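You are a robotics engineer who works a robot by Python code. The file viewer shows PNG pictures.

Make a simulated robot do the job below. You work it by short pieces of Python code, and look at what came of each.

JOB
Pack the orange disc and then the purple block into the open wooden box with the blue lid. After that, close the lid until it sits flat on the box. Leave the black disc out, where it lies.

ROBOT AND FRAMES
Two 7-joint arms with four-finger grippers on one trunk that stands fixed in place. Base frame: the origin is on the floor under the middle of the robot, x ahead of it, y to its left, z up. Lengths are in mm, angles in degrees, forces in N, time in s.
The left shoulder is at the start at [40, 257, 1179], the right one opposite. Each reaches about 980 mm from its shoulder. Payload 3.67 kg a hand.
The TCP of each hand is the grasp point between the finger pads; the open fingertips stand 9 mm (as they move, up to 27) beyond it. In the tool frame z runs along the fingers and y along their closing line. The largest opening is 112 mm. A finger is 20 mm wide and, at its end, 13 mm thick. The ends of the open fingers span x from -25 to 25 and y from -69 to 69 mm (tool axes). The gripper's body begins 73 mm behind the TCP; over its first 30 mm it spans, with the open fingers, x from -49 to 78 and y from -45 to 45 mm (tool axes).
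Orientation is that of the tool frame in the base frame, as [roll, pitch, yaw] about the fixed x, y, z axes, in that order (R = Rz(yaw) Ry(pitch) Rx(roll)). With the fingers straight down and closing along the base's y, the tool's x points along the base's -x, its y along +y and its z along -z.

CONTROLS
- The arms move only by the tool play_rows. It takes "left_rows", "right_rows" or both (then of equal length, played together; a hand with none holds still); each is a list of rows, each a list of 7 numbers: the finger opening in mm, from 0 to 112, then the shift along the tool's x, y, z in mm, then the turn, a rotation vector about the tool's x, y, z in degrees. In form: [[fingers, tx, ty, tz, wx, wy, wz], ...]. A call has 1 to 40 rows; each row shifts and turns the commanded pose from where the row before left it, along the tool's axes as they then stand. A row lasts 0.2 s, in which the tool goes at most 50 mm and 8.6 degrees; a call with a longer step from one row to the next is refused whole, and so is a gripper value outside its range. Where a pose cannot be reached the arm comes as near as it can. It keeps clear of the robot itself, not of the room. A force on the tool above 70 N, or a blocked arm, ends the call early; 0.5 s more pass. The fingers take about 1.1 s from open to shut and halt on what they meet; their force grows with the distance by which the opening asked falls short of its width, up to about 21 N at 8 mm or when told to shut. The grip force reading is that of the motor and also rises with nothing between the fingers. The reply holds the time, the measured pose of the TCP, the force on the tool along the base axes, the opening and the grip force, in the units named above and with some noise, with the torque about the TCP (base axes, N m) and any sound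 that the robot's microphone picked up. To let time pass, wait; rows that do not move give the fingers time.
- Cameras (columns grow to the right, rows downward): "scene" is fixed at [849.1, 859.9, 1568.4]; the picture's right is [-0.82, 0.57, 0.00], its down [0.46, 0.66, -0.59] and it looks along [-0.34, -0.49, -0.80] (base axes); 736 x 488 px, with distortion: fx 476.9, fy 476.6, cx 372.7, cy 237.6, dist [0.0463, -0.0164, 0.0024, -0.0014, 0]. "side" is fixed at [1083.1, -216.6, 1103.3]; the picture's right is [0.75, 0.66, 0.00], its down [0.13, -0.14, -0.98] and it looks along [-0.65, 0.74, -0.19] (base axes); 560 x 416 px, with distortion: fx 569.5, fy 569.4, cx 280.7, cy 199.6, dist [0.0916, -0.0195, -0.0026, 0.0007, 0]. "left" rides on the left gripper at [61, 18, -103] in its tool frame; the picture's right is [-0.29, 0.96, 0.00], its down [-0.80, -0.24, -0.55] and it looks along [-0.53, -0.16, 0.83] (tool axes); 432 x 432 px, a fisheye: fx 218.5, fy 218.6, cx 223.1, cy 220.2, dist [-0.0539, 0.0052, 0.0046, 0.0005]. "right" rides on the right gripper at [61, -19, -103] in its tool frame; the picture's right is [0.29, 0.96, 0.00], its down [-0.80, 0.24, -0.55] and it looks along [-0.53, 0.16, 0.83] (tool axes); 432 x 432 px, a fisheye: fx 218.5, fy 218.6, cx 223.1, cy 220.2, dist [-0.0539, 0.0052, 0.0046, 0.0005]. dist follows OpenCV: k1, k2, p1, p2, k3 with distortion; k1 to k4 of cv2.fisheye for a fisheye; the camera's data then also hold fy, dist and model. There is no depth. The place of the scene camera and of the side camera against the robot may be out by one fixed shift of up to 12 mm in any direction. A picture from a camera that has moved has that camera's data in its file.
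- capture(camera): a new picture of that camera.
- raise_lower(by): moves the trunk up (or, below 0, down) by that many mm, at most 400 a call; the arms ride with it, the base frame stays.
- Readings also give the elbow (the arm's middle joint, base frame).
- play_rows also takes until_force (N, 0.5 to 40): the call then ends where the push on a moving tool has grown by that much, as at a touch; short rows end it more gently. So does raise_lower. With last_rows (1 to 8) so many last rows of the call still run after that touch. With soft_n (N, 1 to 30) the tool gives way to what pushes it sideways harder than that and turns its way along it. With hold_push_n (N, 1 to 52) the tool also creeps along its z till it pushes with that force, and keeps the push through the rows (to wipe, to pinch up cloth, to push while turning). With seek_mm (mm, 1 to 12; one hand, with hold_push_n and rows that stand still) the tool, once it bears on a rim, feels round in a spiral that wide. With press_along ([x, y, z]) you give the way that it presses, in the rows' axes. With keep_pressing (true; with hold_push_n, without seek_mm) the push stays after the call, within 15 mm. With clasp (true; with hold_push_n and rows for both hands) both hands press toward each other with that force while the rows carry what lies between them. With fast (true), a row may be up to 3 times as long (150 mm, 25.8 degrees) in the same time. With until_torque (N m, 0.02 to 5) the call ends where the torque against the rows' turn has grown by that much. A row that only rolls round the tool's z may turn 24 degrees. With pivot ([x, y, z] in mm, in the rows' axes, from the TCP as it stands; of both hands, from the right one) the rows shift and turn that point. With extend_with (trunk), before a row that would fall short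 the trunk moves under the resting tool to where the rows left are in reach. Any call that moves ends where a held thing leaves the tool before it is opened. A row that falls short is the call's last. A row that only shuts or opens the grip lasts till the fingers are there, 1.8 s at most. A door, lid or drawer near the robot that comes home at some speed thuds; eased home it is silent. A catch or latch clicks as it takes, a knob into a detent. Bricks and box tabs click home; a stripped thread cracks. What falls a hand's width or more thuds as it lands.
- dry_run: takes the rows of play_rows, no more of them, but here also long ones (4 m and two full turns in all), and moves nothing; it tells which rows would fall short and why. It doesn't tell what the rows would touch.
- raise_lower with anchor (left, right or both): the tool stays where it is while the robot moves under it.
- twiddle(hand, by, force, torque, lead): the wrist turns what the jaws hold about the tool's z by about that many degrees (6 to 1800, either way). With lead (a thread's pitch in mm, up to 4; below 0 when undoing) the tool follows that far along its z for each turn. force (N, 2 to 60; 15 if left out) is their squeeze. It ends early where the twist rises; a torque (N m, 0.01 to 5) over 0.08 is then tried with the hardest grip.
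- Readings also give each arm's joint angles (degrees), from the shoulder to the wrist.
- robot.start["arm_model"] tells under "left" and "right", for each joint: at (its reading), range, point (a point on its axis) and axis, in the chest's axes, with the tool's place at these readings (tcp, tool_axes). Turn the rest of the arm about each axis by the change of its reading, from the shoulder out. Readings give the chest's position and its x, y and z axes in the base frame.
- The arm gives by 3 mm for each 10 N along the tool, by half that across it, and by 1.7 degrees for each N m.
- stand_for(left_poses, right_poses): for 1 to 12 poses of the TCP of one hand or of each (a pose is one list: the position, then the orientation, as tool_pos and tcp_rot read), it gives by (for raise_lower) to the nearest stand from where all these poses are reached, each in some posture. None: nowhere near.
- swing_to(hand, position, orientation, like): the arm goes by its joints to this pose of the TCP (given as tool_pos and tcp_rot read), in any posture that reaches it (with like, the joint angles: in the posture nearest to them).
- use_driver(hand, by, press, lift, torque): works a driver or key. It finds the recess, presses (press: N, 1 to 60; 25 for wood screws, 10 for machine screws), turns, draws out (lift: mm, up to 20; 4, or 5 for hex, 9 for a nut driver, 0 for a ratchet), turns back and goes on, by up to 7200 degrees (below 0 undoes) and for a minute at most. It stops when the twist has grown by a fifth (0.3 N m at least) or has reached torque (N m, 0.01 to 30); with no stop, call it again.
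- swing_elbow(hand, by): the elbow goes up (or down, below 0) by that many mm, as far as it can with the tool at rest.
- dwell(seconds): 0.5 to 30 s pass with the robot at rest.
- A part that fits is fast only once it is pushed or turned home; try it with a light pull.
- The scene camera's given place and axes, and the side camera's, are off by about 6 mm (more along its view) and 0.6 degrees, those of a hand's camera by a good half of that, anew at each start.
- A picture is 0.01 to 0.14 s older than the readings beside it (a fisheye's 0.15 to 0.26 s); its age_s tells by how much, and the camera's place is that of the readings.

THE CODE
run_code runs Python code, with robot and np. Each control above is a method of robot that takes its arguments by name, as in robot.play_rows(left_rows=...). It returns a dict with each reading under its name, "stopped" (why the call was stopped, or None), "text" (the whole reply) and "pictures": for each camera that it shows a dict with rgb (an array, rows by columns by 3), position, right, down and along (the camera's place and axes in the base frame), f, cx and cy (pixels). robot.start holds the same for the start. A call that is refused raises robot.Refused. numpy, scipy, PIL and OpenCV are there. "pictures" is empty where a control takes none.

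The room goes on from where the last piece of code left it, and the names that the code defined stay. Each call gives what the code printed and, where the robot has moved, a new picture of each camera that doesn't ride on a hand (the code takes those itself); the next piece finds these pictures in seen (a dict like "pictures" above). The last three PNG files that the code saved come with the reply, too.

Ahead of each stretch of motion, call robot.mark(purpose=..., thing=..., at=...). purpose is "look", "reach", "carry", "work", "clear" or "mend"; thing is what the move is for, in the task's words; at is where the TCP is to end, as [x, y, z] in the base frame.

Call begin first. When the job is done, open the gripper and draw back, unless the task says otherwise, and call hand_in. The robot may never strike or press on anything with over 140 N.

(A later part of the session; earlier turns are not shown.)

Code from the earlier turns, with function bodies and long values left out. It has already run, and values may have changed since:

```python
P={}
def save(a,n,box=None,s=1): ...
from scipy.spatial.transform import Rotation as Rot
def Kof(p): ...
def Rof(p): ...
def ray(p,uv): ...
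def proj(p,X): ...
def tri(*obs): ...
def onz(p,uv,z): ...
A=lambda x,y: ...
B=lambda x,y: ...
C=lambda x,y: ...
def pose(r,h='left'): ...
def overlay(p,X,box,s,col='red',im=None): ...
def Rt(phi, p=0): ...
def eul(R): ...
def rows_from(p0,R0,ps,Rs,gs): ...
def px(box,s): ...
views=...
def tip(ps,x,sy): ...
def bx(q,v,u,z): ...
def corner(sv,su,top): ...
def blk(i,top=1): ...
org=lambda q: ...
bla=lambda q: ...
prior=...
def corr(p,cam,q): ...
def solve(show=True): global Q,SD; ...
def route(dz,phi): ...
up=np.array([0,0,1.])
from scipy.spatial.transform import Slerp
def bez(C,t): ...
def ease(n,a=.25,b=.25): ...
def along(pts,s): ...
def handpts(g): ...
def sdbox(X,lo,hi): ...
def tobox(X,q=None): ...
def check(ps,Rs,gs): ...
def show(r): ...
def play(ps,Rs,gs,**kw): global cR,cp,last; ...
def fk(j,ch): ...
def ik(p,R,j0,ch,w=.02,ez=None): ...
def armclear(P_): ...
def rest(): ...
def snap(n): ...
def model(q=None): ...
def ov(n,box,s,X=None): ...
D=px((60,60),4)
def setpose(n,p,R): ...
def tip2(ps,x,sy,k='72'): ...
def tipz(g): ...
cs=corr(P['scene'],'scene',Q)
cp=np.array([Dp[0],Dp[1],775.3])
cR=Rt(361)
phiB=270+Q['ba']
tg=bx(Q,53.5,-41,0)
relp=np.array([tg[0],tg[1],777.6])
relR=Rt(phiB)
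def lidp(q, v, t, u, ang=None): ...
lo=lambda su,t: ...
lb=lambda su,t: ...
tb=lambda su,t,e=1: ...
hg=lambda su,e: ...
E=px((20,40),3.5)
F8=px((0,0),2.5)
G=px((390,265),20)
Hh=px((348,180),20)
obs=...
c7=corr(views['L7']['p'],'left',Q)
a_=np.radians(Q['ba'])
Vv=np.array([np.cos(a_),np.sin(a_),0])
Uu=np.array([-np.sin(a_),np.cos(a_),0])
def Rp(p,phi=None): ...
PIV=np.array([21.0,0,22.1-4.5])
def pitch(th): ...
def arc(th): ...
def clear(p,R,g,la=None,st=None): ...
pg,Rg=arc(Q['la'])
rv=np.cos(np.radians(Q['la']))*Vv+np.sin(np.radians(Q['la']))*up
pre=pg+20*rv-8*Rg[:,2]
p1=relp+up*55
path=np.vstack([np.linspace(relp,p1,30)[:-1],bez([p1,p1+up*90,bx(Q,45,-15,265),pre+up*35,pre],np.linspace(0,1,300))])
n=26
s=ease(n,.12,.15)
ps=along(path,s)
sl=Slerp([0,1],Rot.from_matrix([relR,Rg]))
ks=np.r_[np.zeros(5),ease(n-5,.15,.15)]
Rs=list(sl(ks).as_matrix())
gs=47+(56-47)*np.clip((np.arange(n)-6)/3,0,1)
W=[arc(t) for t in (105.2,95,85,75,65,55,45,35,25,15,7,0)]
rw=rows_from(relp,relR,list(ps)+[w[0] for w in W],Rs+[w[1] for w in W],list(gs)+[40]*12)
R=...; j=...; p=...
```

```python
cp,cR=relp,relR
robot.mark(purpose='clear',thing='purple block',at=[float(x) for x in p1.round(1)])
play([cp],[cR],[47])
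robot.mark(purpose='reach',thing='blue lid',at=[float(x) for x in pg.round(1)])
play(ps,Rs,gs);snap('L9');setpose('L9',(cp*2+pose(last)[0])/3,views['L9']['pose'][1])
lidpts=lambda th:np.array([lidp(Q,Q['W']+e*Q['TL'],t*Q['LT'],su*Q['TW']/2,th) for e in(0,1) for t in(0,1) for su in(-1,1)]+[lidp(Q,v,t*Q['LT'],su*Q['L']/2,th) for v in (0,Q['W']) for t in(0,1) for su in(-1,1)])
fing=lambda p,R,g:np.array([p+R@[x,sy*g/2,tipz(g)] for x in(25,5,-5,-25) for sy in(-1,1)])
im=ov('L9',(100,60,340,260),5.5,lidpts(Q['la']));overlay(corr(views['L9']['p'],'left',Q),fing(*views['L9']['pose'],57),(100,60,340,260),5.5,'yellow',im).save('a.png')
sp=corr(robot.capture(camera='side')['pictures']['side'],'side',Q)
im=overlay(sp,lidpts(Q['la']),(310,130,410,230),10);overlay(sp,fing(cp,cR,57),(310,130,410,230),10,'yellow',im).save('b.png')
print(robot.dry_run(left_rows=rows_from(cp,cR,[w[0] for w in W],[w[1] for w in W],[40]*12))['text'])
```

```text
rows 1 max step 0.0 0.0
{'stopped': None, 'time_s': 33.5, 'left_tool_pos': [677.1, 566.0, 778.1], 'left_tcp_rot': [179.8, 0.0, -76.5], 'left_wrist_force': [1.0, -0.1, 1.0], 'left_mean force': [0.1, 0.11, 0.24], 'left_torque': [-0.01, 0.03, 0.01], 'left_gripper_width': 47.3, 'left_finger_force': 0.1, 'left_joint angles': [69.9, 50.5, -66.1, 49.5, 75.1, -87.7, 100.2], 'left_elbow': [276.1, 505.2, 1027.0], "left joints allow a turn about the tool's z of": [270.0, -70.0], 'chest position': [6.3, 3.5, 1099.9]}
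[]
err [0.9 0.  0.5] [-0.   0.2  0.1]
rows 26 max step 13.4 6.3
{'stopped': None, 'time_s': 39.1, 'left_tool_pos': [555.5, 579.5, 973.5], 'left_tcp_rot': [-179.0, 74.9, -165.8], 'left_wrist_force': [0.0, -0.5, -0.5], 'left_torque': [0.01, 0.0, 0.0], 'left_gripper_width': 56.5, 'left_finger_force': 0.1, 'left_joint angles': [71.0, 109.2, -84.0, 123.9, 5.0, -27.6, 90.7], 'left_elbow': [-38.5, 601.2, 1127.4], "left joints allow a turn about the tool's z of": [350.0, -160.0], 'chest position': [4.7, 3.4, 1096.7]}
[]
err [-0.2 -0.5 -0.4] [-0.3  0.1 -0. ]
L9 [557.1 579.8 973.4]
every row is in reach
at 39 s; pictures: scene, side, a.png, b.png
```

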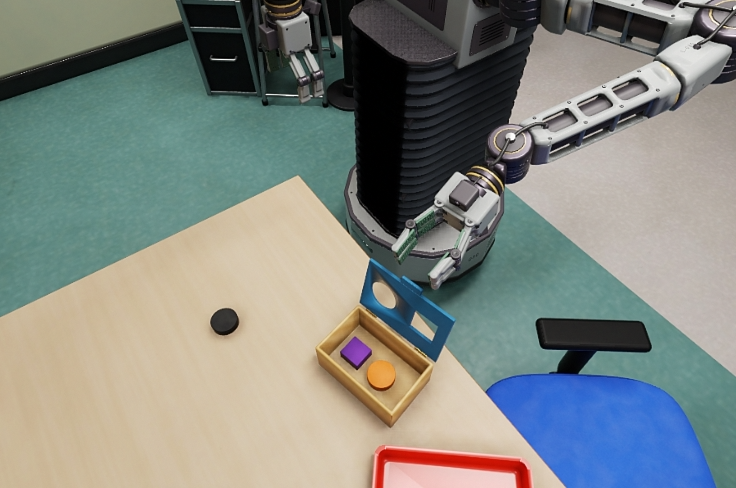

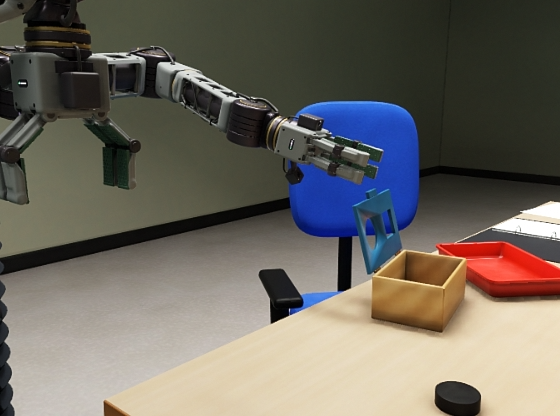

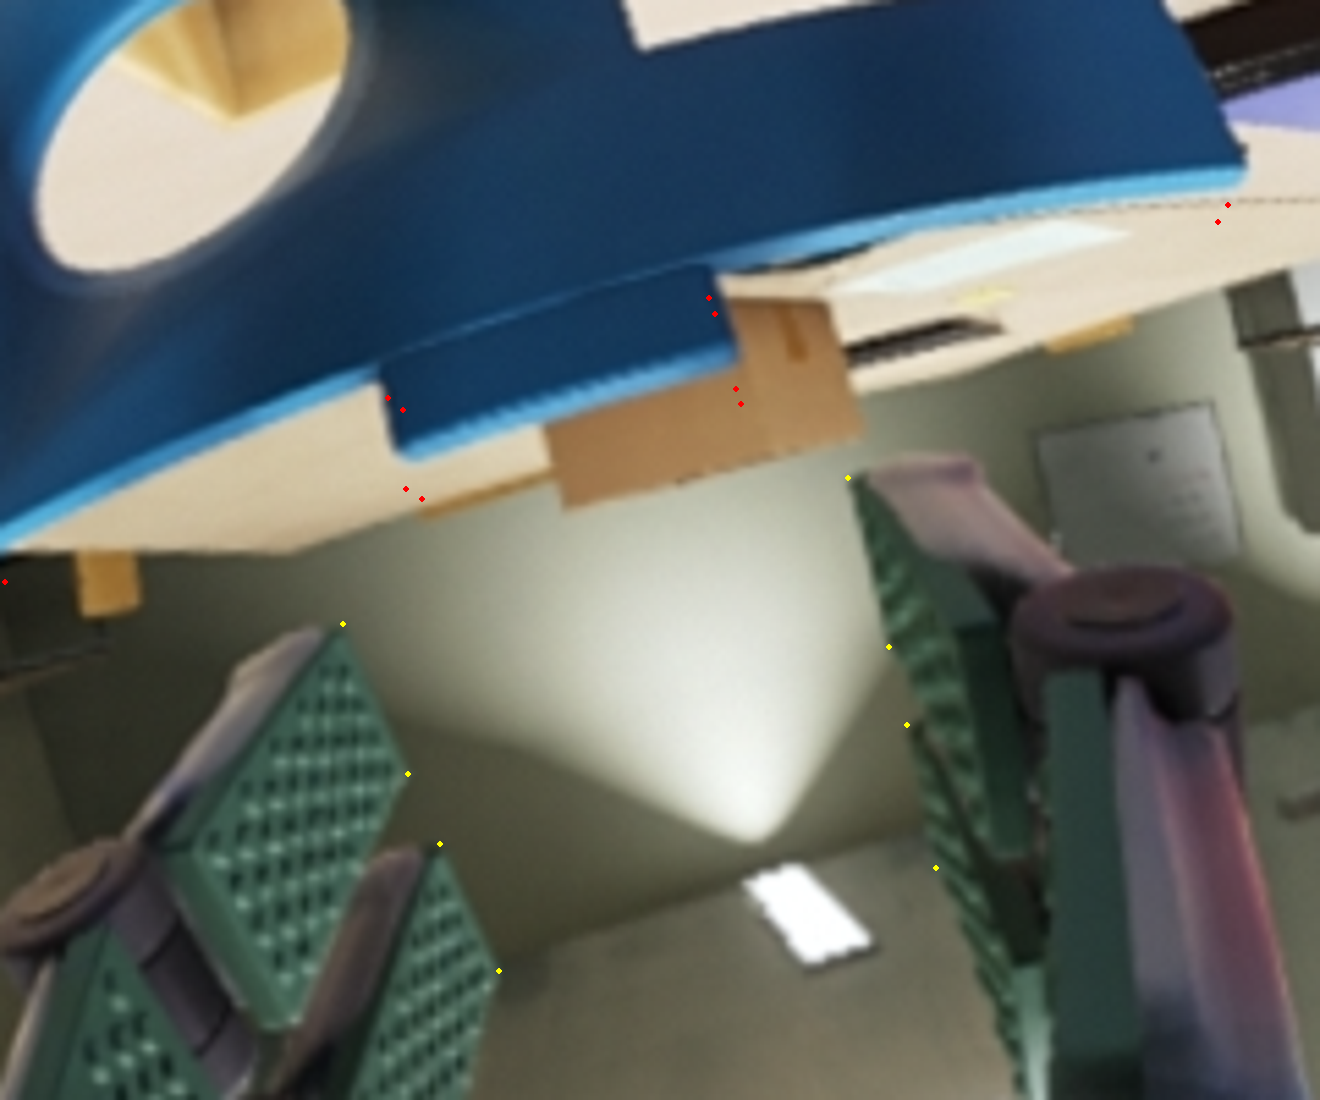

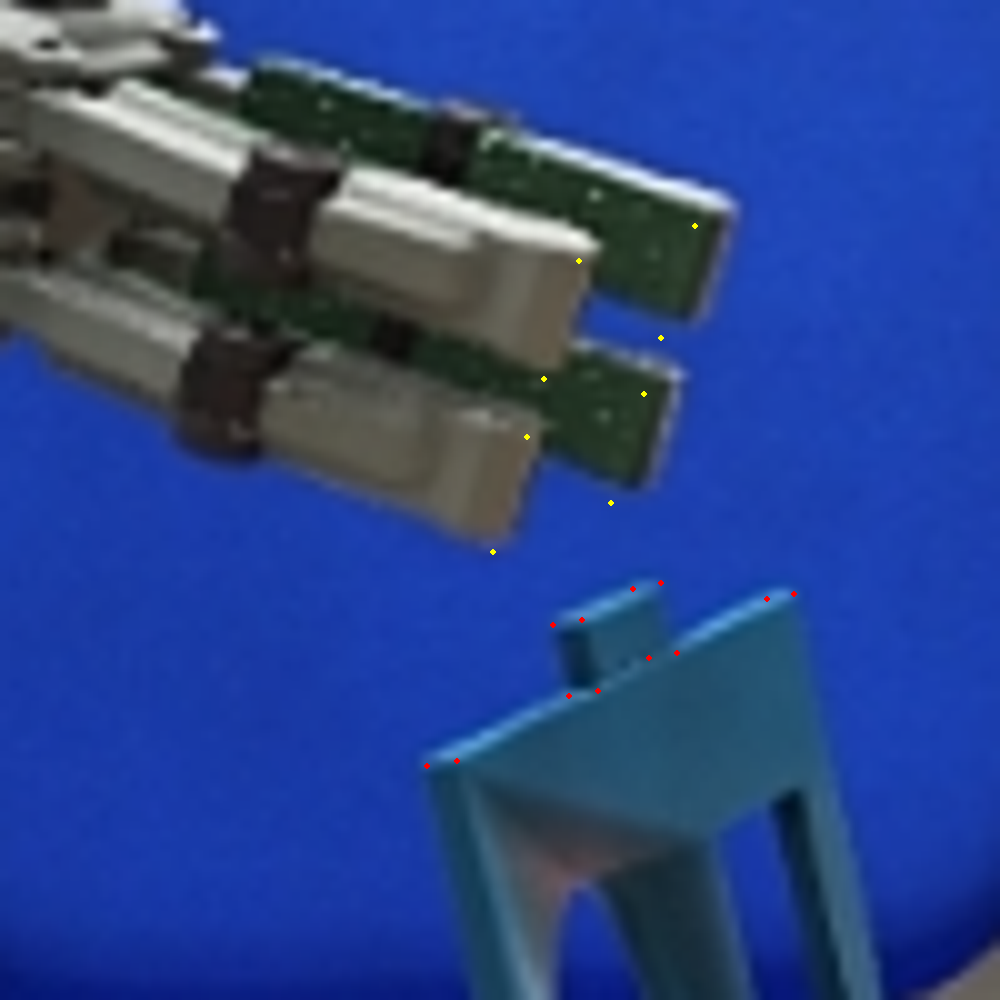

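```python
J=px((100,60),5.5);S9=px((310,130),10);PS9=views['L9']['pose']
prior['w56']=(28.5,2);prior['z56']=(24,5)
for x,a,b in zip((25,5,-5,-25),[(340,623),(408,776),(439,845),(499,974)],[(850,476),(887,647),(906,724),(934,866)]):
    obs+=[('L9',tip2(PS9,x,-1,'56'),J(*a),.7),('L9',tip2(PS9,x,1,'56'),J(*b),.7)]
obs+=[('L9',tb(-1,1),J(393,447),.6),('L9',tb(-1,0),J(409,463),.6),('L9',tb(1,1),J(734,341),.6),('L9',tb(1,0),J(741,360),.6),('L9',tb(-1,1,0),J(376,362),.7),('L9',tb(1,1,0),J(709,258),.7),('L9',lo(1,1),J(1247,163),.8),('L9',lo(1,0),J(1240,187),.8)]
obs+=[('side',tip2(PS9,x,1,'56'),S9(*a),.6) for x,a in zip((25,5,-5,-25),[(638,487),(671,379),(688,323),(722,212)])]
Qold=dict(Q);solve()
im=ov('L9',(100,60,340,260),5.5,lidpts(Q['la']));im.save('a.png')
```

```text
w=56.9(0.3) zt=7.9(0.6) fx=25.0(0.2) bx=613.7(0.3) by=594.6(0.2) ba=13.3(0.1) W=108.2(0.3) L=168.0(0.4) H=68.2(0.4) tz=740.1(0.6) la=105.3(0.2) hv=-2.6(0.2) hz=1.3(0.3) LT=5.1(0.3) px=636.5(0.3) py=445.4(0.3) pa=42.2(0.3) ps=39.7(0.3) ph=19.6(0.4) ox=742.1(0.4) oy=417.0(0.5) oh=15.2(0.6) kx=839.2(0.8) ky=367.8(1.1) s0=3.9(3.0) s1=2.9(2.9) s2=-3.9(3.1) scenet0=1.6(3.0) scener0=-0.3(0.2) scenet1=2.7(3.1) scener1=-0.3(0.2) scenet2=-3.8(3.1) scener2=-0.4(0.1) sidet0=-1.6(3.0) sider0=0.1(0.1) sidet1=3.7(3.2) sider1=-0.0(0.1) sidet2=-2.1(2.9) sider2=0.2(0.1) leftt0=3.0(0.3) leftr0=0.0(0.1) leftt1=-2.1(0.4) leftr1=-0.0(0.1) leftt2=6.6(0.4) leftr2=0.5(0.1) rightt0=2.1(0.6) rightr0=-0.0(0.2) rightt1=-2.0(0.6) rightr1=-0.1(0.2) rightt2=3.9(0.7) rightr2=0.0(0.1) L0j0=-0.1(0.4) L0j1=0.1(0.3) L0j2=0.5(0.5) L1j0=-0.4(0.4) L1j1=0.2(0.4) L1j2=0.0(0.5) L2j0=0.1(0.3) L2j1=-0.0(0.3) L2j2=-0.1(0.5) w72=37.0(0.3) z72=22.1(0.8) L4j0=0.1(0.4) L4j1=0.3(0.4) L4j2=-0.1(0.4) L6j0=-0.4(0.3) L6j1=-0.4(0.4) L6j2=0.2(0.4) L7j0=0.2(0.3) L7j1=-0.4(0.3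) L7j2=0.2(0.5) L8j0=-0.1(0.3) L8j1=0.0(0.3) L8j2=-0.2(0.4) L5j0=-0.9(0.5) L5j1=0.3(0.5) L5j2=-0.5(0.4) TL=11.5(0.3) TW=39.1(0.3) gap=0.7(0.4) hu=54.9(0.3) hl=24.7(0.6) le=0.5(0.2) L9j0=0.4(0.5) L9j1=-0.0(0.3) L9j2=-0.0(0.3) w56=28.4(0.2) z56=24.9(0.7)
rms 0.6444210460926181 [(92, 'L0', array([ 2.6, -1. ])), (142, 'L8', array([ 0. , -2.1]))]
at 39 s; pictures: a.png
```

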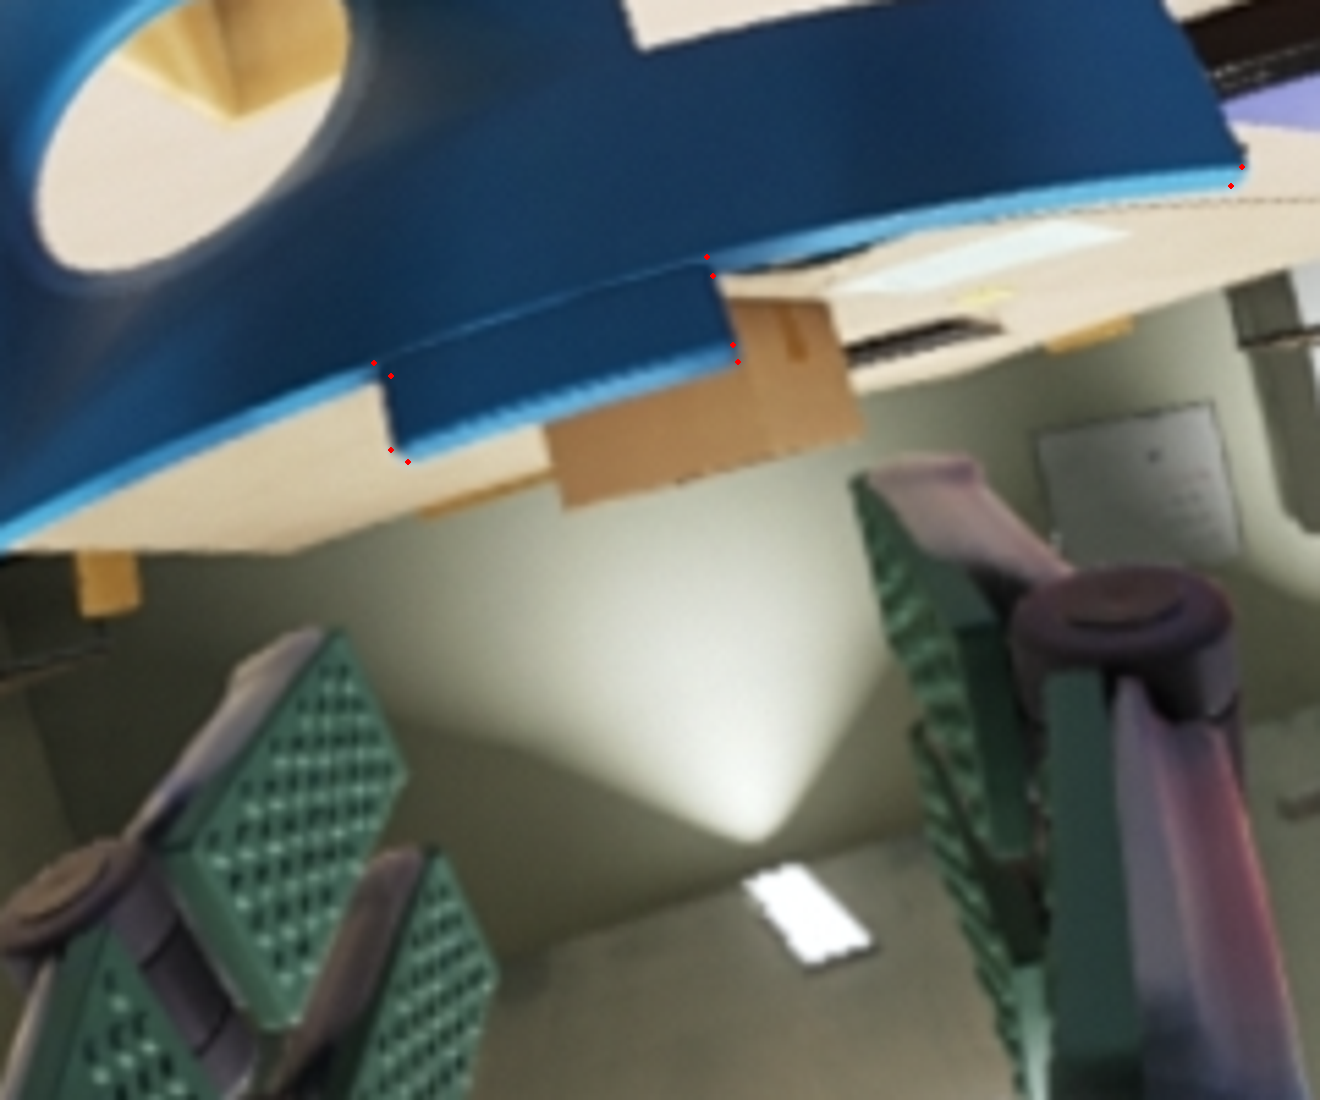

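```python
def tipz(g): return 26.9-(60-np.sqrt(60**2-((g-26)/2)**2))
PIV=np.array([21.0,0,26.5-4.8])
def arc(th):
    R=Rp(pitch(th));return lidp(Q,Q['W']+7.4,Q['LT']/2,0,th)-R@PIV,R
for th in (Q['la'],70,40,20,0):
    p,R=arc(th);print(round(th),p.round(1),np.round(clear(p,R,40,th),1))
pg,Rg=arc(Q['la']);s=ease(4,.2,.5);ps=[cp+(pg-cp)*k for k in s];gs=56+(49-56)*s
W=[arc(t) for t in np.linspace(Q['la'],0,24)[1:]]
d=robot.dry_run(left_rows=rows_from(cp,cR,ps+[w[0] for w in W],[Rg]*4+[w[1] for w in W],[49]*27))['text'];print(d)
assert 'every row' in d
robot.mark(purpose='reach',thing='blue lid',at=[float(x) for x in pg.round(1)])
play(ps,[Rg]*4,gs)
assert not last['stopped'] and np.linalg.norm(last['left_wrist_force'])<3
play([cp],[cR],[37])
snap('L10');setpose('L10',(cp*2+pose(last)[0])/3,views['L10']['pose'][1])
ov('L10',(120,90,300,240),7,lidpts(Q['la'])).save('a.png')
sp=corr(robot.capture(camera='side')['pictures']['side'],'side',Q)
im=overlay(sp,lidpts(Q['la']),(330,150,410,230),12);overlay(sp,fing(cp,cR,39),(330,150,410,230),12,'yellow',im).save('b.png')
W=[arc(t) for t in np.linspace(Q['la'],0,24)[1:]]
print(robot.dry_run(left_rows=rows_from(cp,cR,[w[0] for w in W],[w[1] for w in W],[37]*23))['text'])
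```

```text
105 [564.  582.8 949. ] [114.1   1.3  -0. ]
70 [650.8 603.4 951.4] [110.9   1.3  -0. ]
40 [709.1 617.1 915. ] [75.   1.9 -0. ]
20 [730.7 622.2 879.4] [37.6  3.1 -0. ]
0 [739.1 624.2 838.7] [ 3.9  2.  -0. ]
every row is in reach
rows 4 max step 10.2 0.0
{'stopped': None, 'time_s': 40.1, 'left_tool_pos': [564.6, 583.6, 948.8], 'left_tcp_rot': [-179.0, 74.8, -165.8], 'left_wrist_force': [0.0, -0.7, 0.2], 'left_torque': [0.05, 0.05, 0.01], 'left_gripper_width': 49.3, 'left_finger_force': 0.1, 'left_joint angles': [72.0, 106.8, -87.8, 121.6, -0.9, -27.6, 95.1], 'left_elbow': [-27.4, 604.2, 1118.5], "left joints allow a turn about the tool's z of": [350.0, -160.0], 'chest position': [4.9, 3.4, 1096.7]}
[]
err [ 0.6  0.8 -0.2] [-0.3  0.2 -0. ]
rows 1 max step 0.0 0.0
{'stopped': None, 'time_s': 40.8, 'left_tool_pos': [564.6, 582.4, 950.4], 'left_tcp_rot': [179.9, 75.2, -166.8], 'left_wrist_force': [-0.3, -1.5, 1.6], 'left_mean force': [-0.21, -0.03, 0.28], 'left_torque': [-0.01, -0.07, -0.03], 'left_gripper_width': 39.6, 'left_finger_force': 6.4, 'left_joint angles': [72.1, 106.7, -88.0, 121.6, -1.6, -27.7, 95.5], 'left_elbow': [-26.9, 601.0, 1119.4], "left joints allow a turn about the tool's z of": [350.0, -160.0], 'chest position': [4.7, 3.1, 1096.7]}
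[]
err [ 0.6 -0.4  1.4] [ 0.1 -0.1  0. ]
L10 [564.7 581.7 950. ]
every row is in reach
at 41 s; pictures: scene, side, a.png, b.png
```

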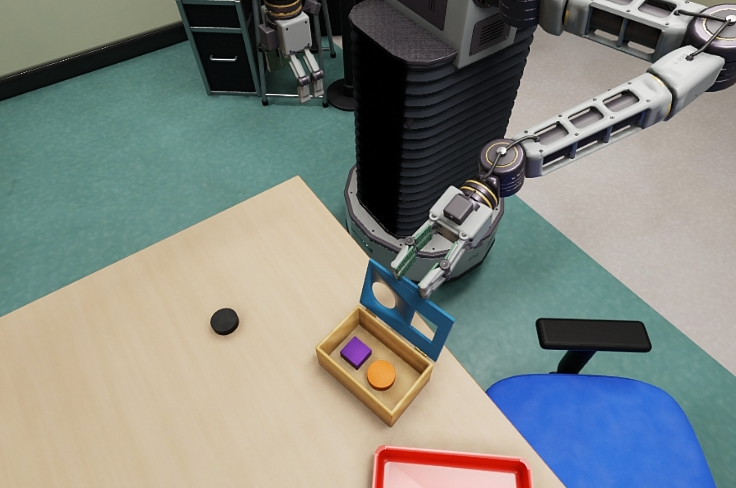

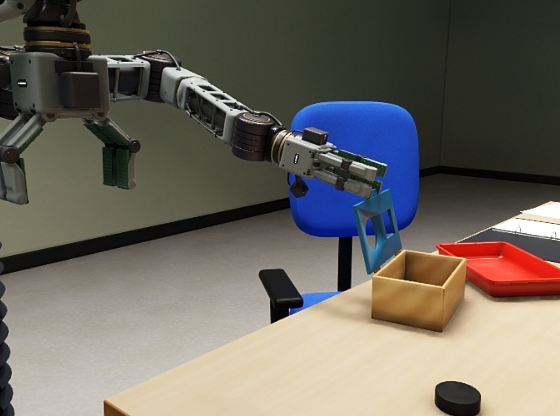

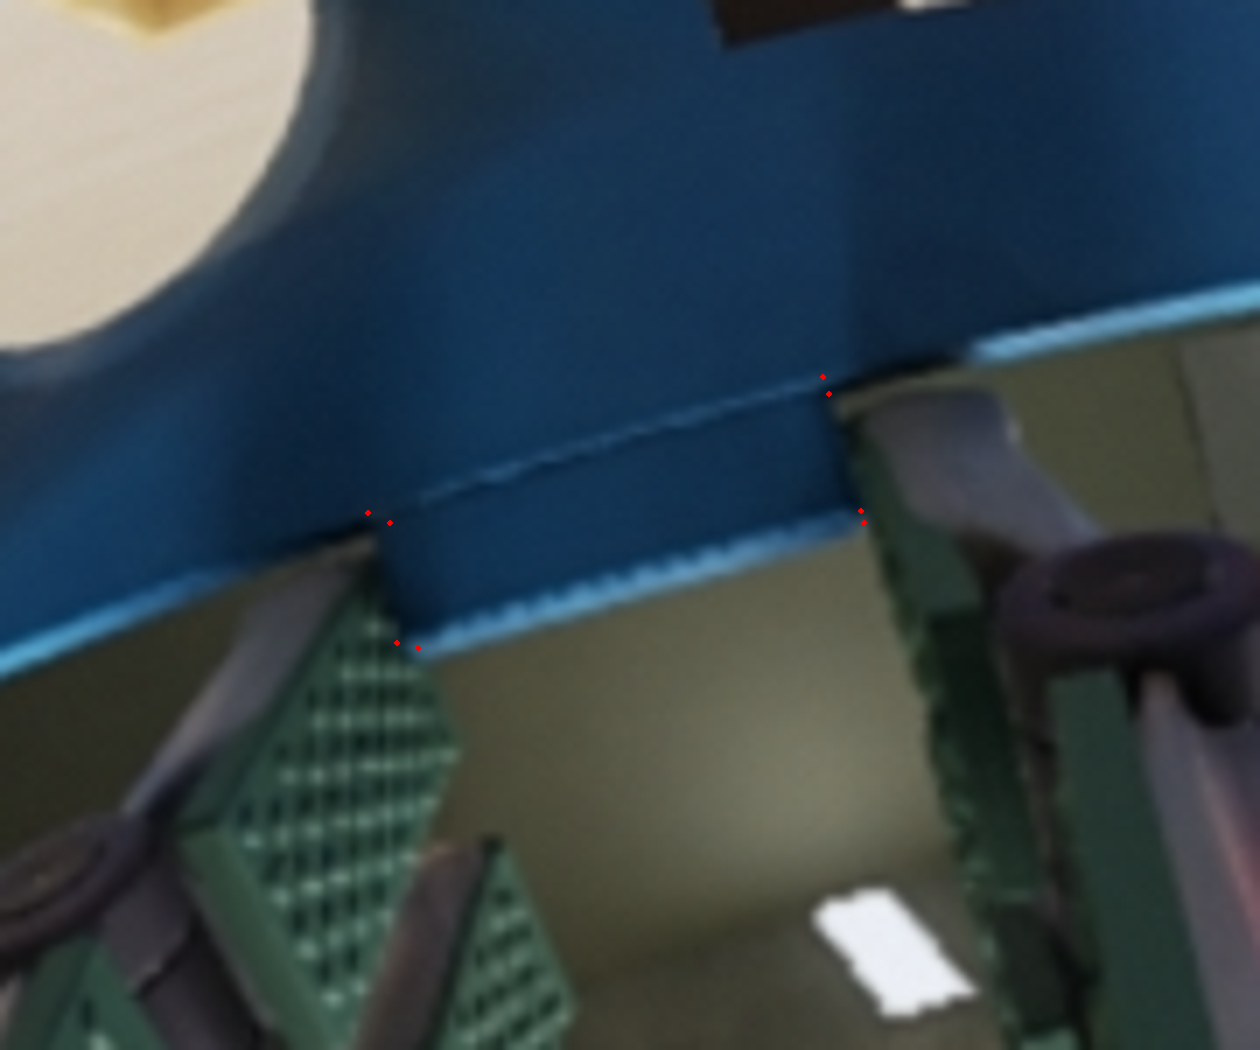

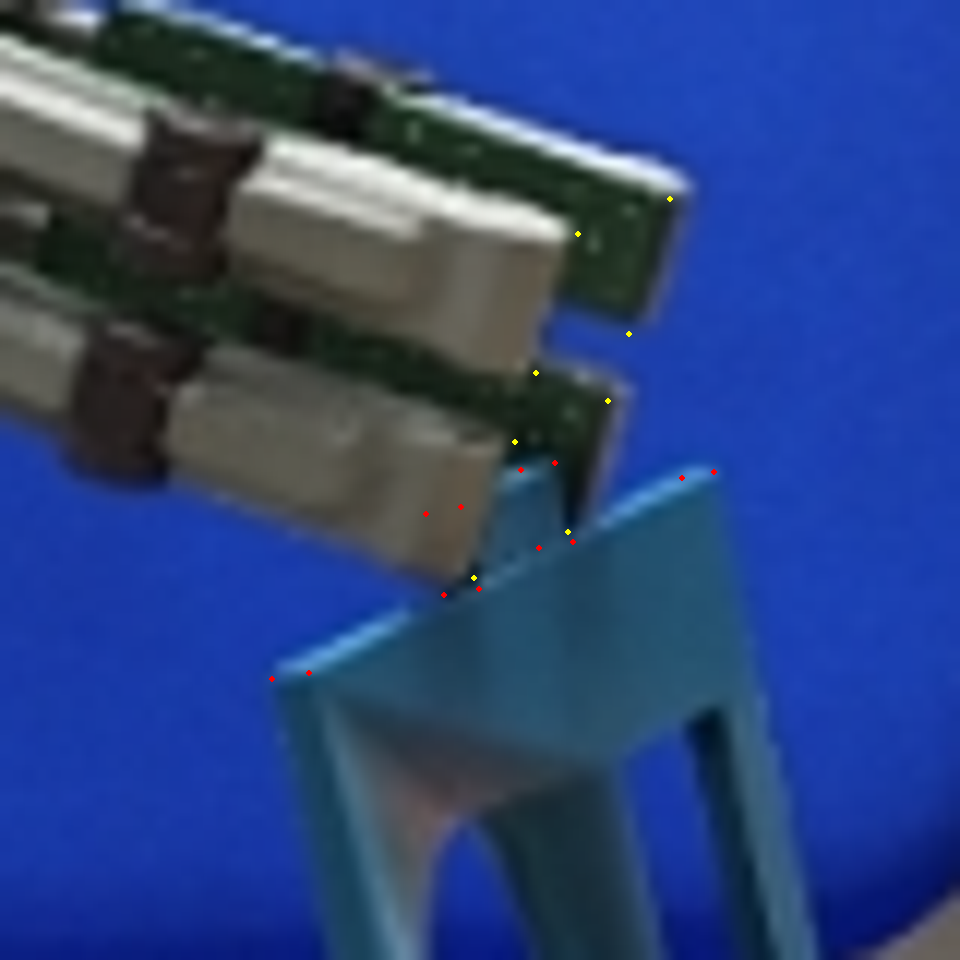

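```python
ths=Q['la']+(35-Q['la'])*ease(18,.35,.15);W=[arc(t) for t in ths];W2=[arc(t) for t in (28,20,12,6,0)]
d=robot.dry_run(left_rows=rows_from(cp,cR,[w[0] for w in W+W2],[w[1] for w in W+W2],[37]*23))['text'];print(d)
assert 'every row' in d
robot.mark(purpose='work',thing='blue lid',at=[float(x) for x in arc(0)[0].round(1)])
play([w[0] for w in W],[w[1] for w in W],[37]*18)
boxpts=np.array([corner(a,b,c)(Q) for a in(-1,1) for b in(-1,1) for c in(0,1)])
def look(n,th):
    snap(n);setpose(n,(cp*2+pose(last)[0])/3,views[n]['pose'][1])
    ov(n,(60,30,360,250),4.5,lidpts(th)).save('a.png')
    sp=corr(robot.capture(camera='side')['pictures']['side'],'side',Q);b=(350,200,500,345)
    im=overlay(sp,np.vstack([lidpts(th),boxpts]),b,7);im.save('b.png')
    sp=corr(robot.capture(camera='scene')['pictures']['scene'],'scene',Q);b=(295,280,455,440)
    im=overlay(sp,np.vstack([lidpts(th),boxpts]),b,6);im.save('c.png')
look('L11',35)
```

```text
every row is in reach
rows 18 max step 13.4 5.2
{'stopped': None, 'time_s': 44.7, 'left_tool_pos': [716.9, 619.2, 906.5], 'left_tcp_rot': [-180.0, 21.4, -166.8], 'left_wrist_force': [0.0, 0.2, -0.5], 'left_torque': [-0.03, 0.03, 0.0], 'left_gripper_width': 39.6, 'left_finger_force': 6.4, 'left_joint angles': [74.0, 59.5, -60.3, 59.8, 71.0, -78.1, 10.2], 'left_elbow': [239.3, 546.2, 1062.5], "left joints allow a turn about the tool's z of": [180.0, -160.0], 'chest position': [5.4, 3.2, 1102.1]}
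[]
err [ 1.2  0.5 -0.3] [ 0.  -0.1 -0.1]
L11 [716.8 618.5 906.5]
at 45 s; pictures: scene, side, a.png, b.png, c.png
```

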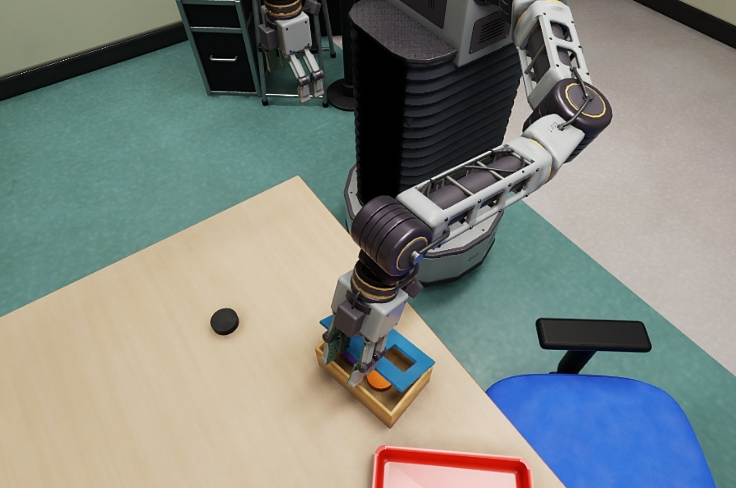

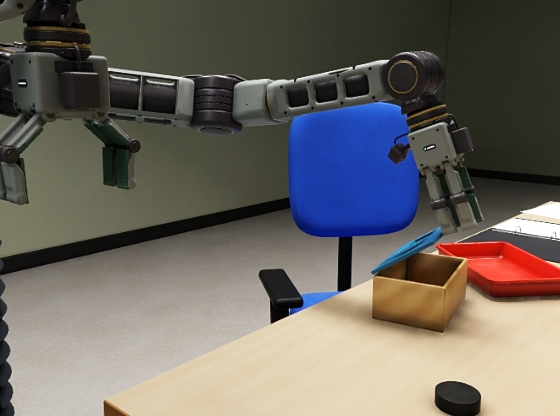

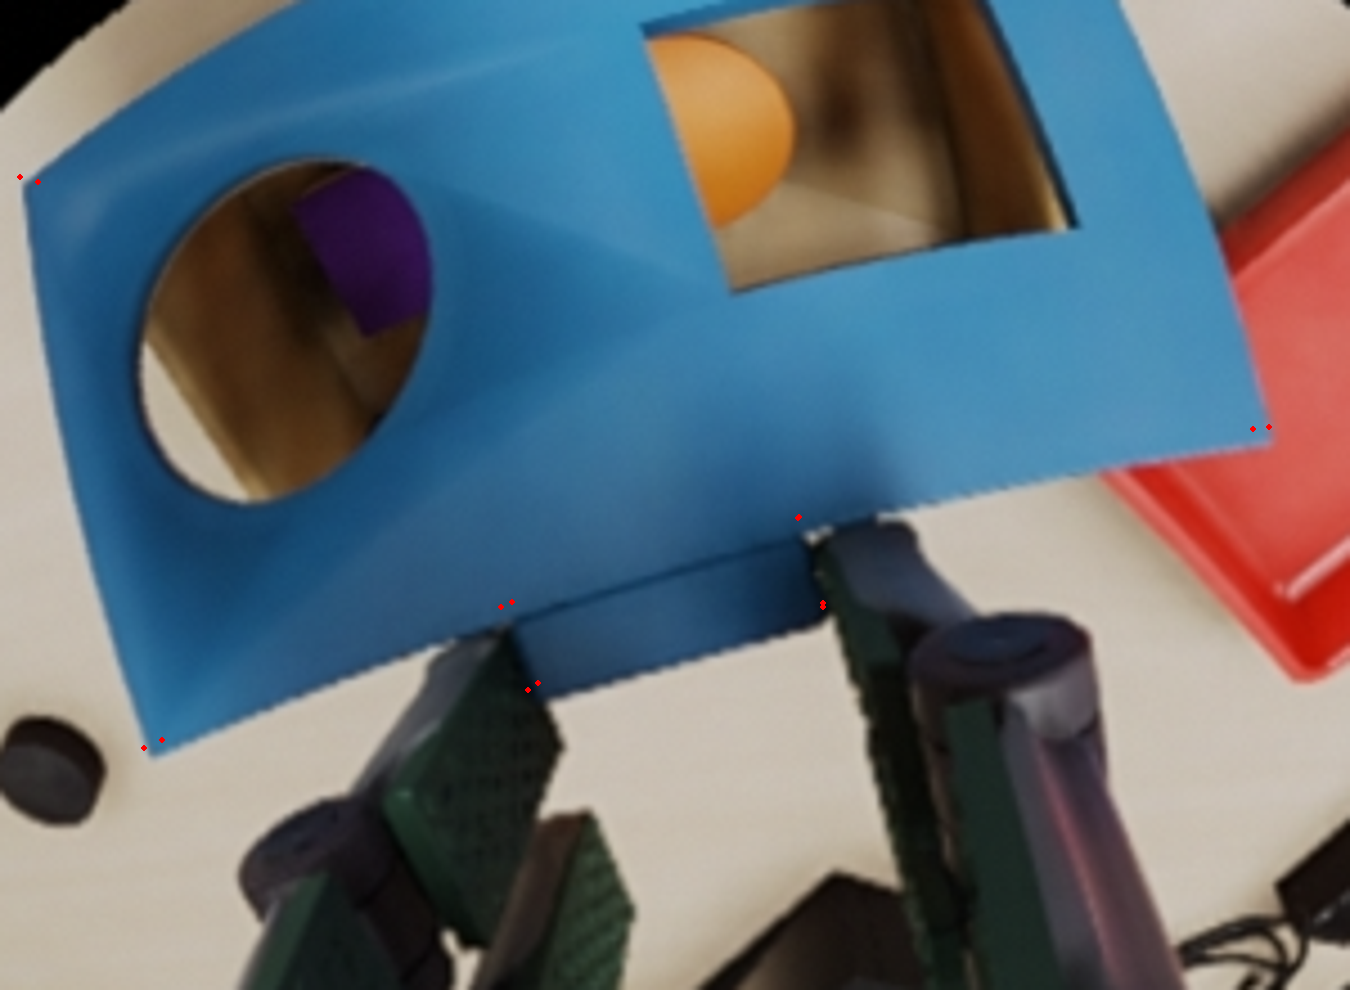

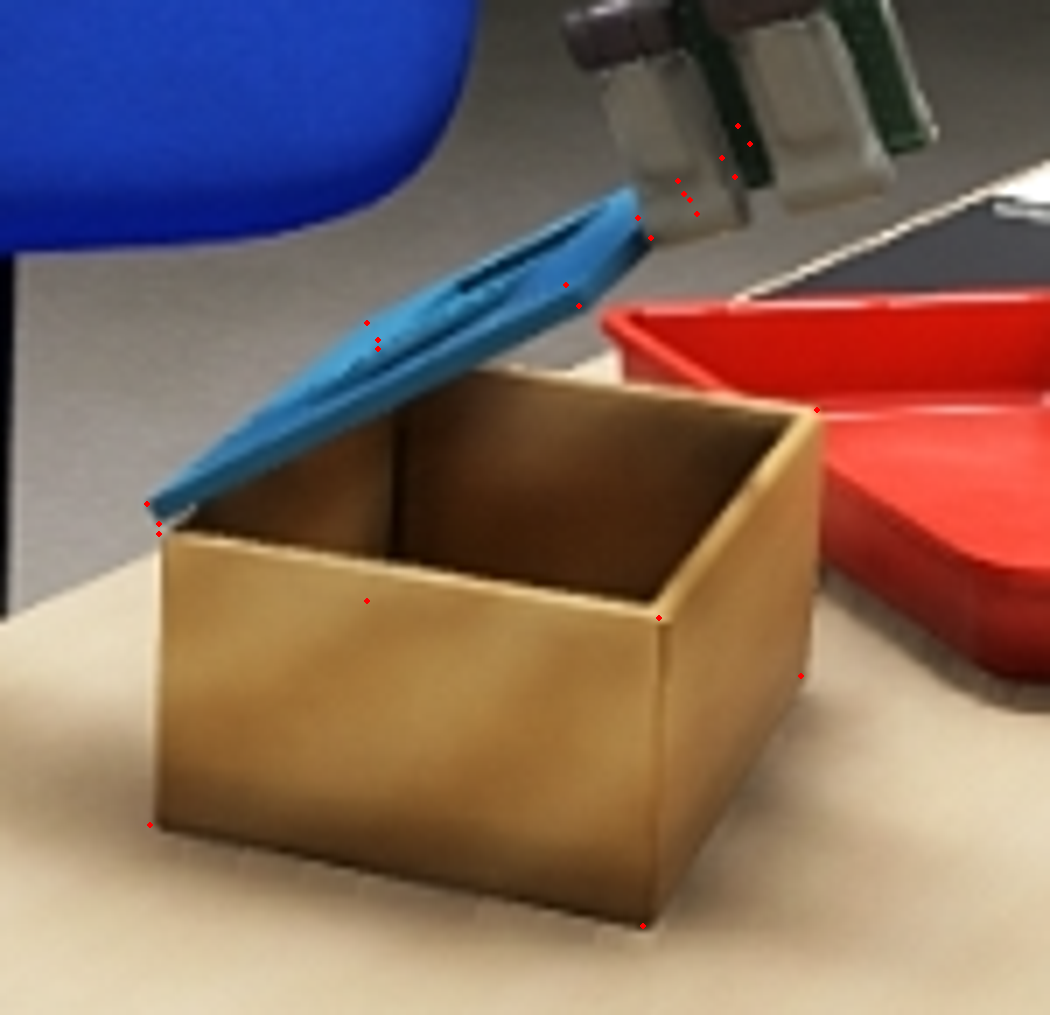

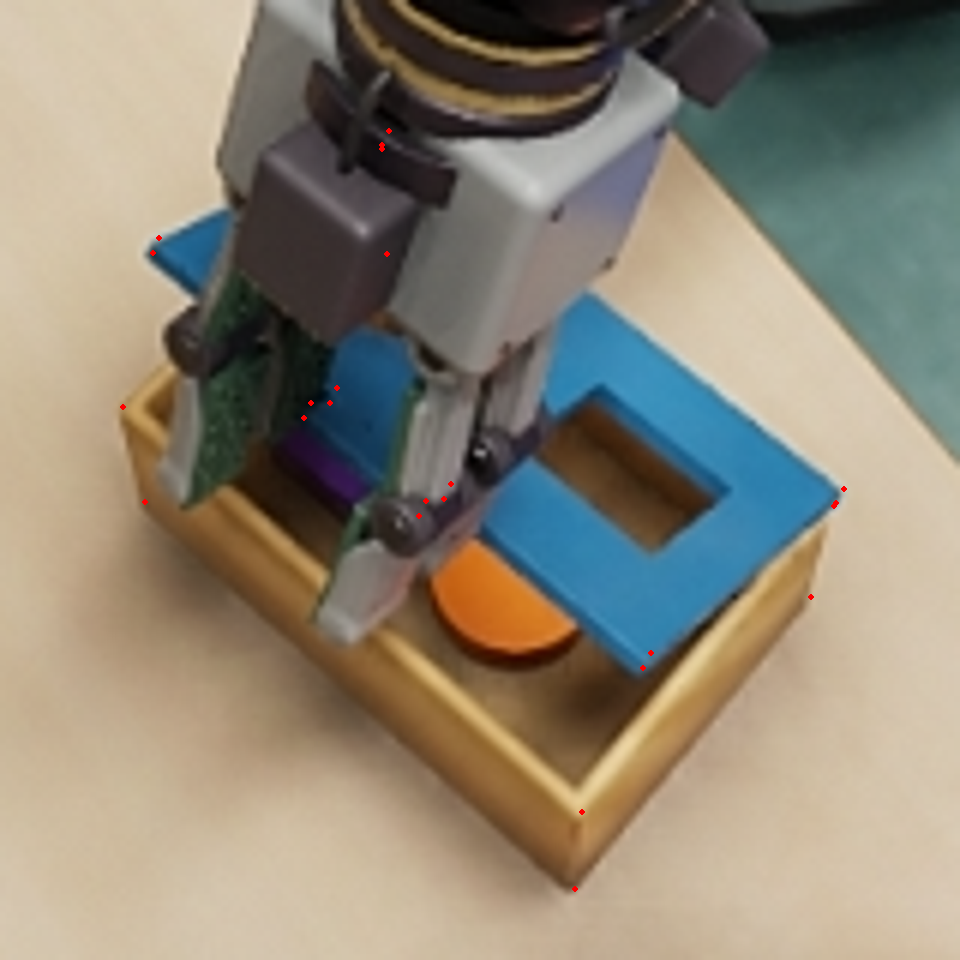

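```python
s=ease(8,.2,.45);ths=35+(3.5-35)*s;W=[arc(t) for t in ths]
play([w[0]+Vv*1.0*k for w,k in zip(W,s)],[w[1] for w in W],[37]*8)
if not last['stopped'] and np.linalg.norm(last['left_wrist_force'])<3.5:
    W=[arc(t) for t in (2.7,1.9,1.1,0.4,-0.3,-1.0)]
    play([w[0]+Vv for w in W],[w[1] for w in W],[37]*6,until_force=2.0)
look('L12',0)
```

```text
rows 8 max step 12.3 0.6
{'stopped': None, 'time_s': 47.4, 'left_tool_pos': [740.0, 625.7, 846.0], 'left_tcp_rot': [-179.9, 18.6, -166.9], 'left_wrist_force': [0.5, 0.4, -1.2], 'left_torque': [0.0, -0.02, -0.04], 'left_gripper_width': 39.6, 'left_finger_force': 6.6, 'left_joint angles': [73.0, 51.2, -60.6, 45.4, 69.8, -74.8, 4.2], 'left_elbow': [276.0, 513.0, 1049.9], "left joints allow a turn about the tool's z of": [170.0, -170.0], 'chest position': [5.7, 3.3, 1102.1]}
[]
err [0.4 1.4 0.1] [-0.  -0.3 -0.2]
rows 6 max step 1.7 0.1
{'stopped': "stopped in row 3 (left hand): the force on the tool changed by as much as was asked; the commanded pose now lies on the row's line, as far along as the tool got", 'time_s': 48.6, 'left_tool_pos': [740.3, 624.8, 845.3], 'left_tcp_rot': [-179.9, 17.9, -166.8], 'left_wrist_force': [-0.1, -0.7, -0.7], 'left_torque': [-0.13, -0.02, 0.01], 'left_gripper_width': 39.6, 'left_finger_force': 6.3, 'left_joint angles': [73.2, 50.5, -60.5, 44.3, 69.8, -75.4, 3.6], 'left_elbow': [277.9, 507.9, 1048.8], "left joints allow a turn about the tool's z of": [170.0, -170.0], 'chest position': [5.6, 3.1, 1102.1]}
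["stopped in row 3 (left hand): the force on the tool changed by as much as was asked; the commanded pose now lies on the row's line, as far along as the tool got"]
err [0. 0. 0.] [0. 0. 0.]
L12 [739.6 623.6 843.9]
at 49 s; pictures: scene, side, a.png, b.png, c.png
```

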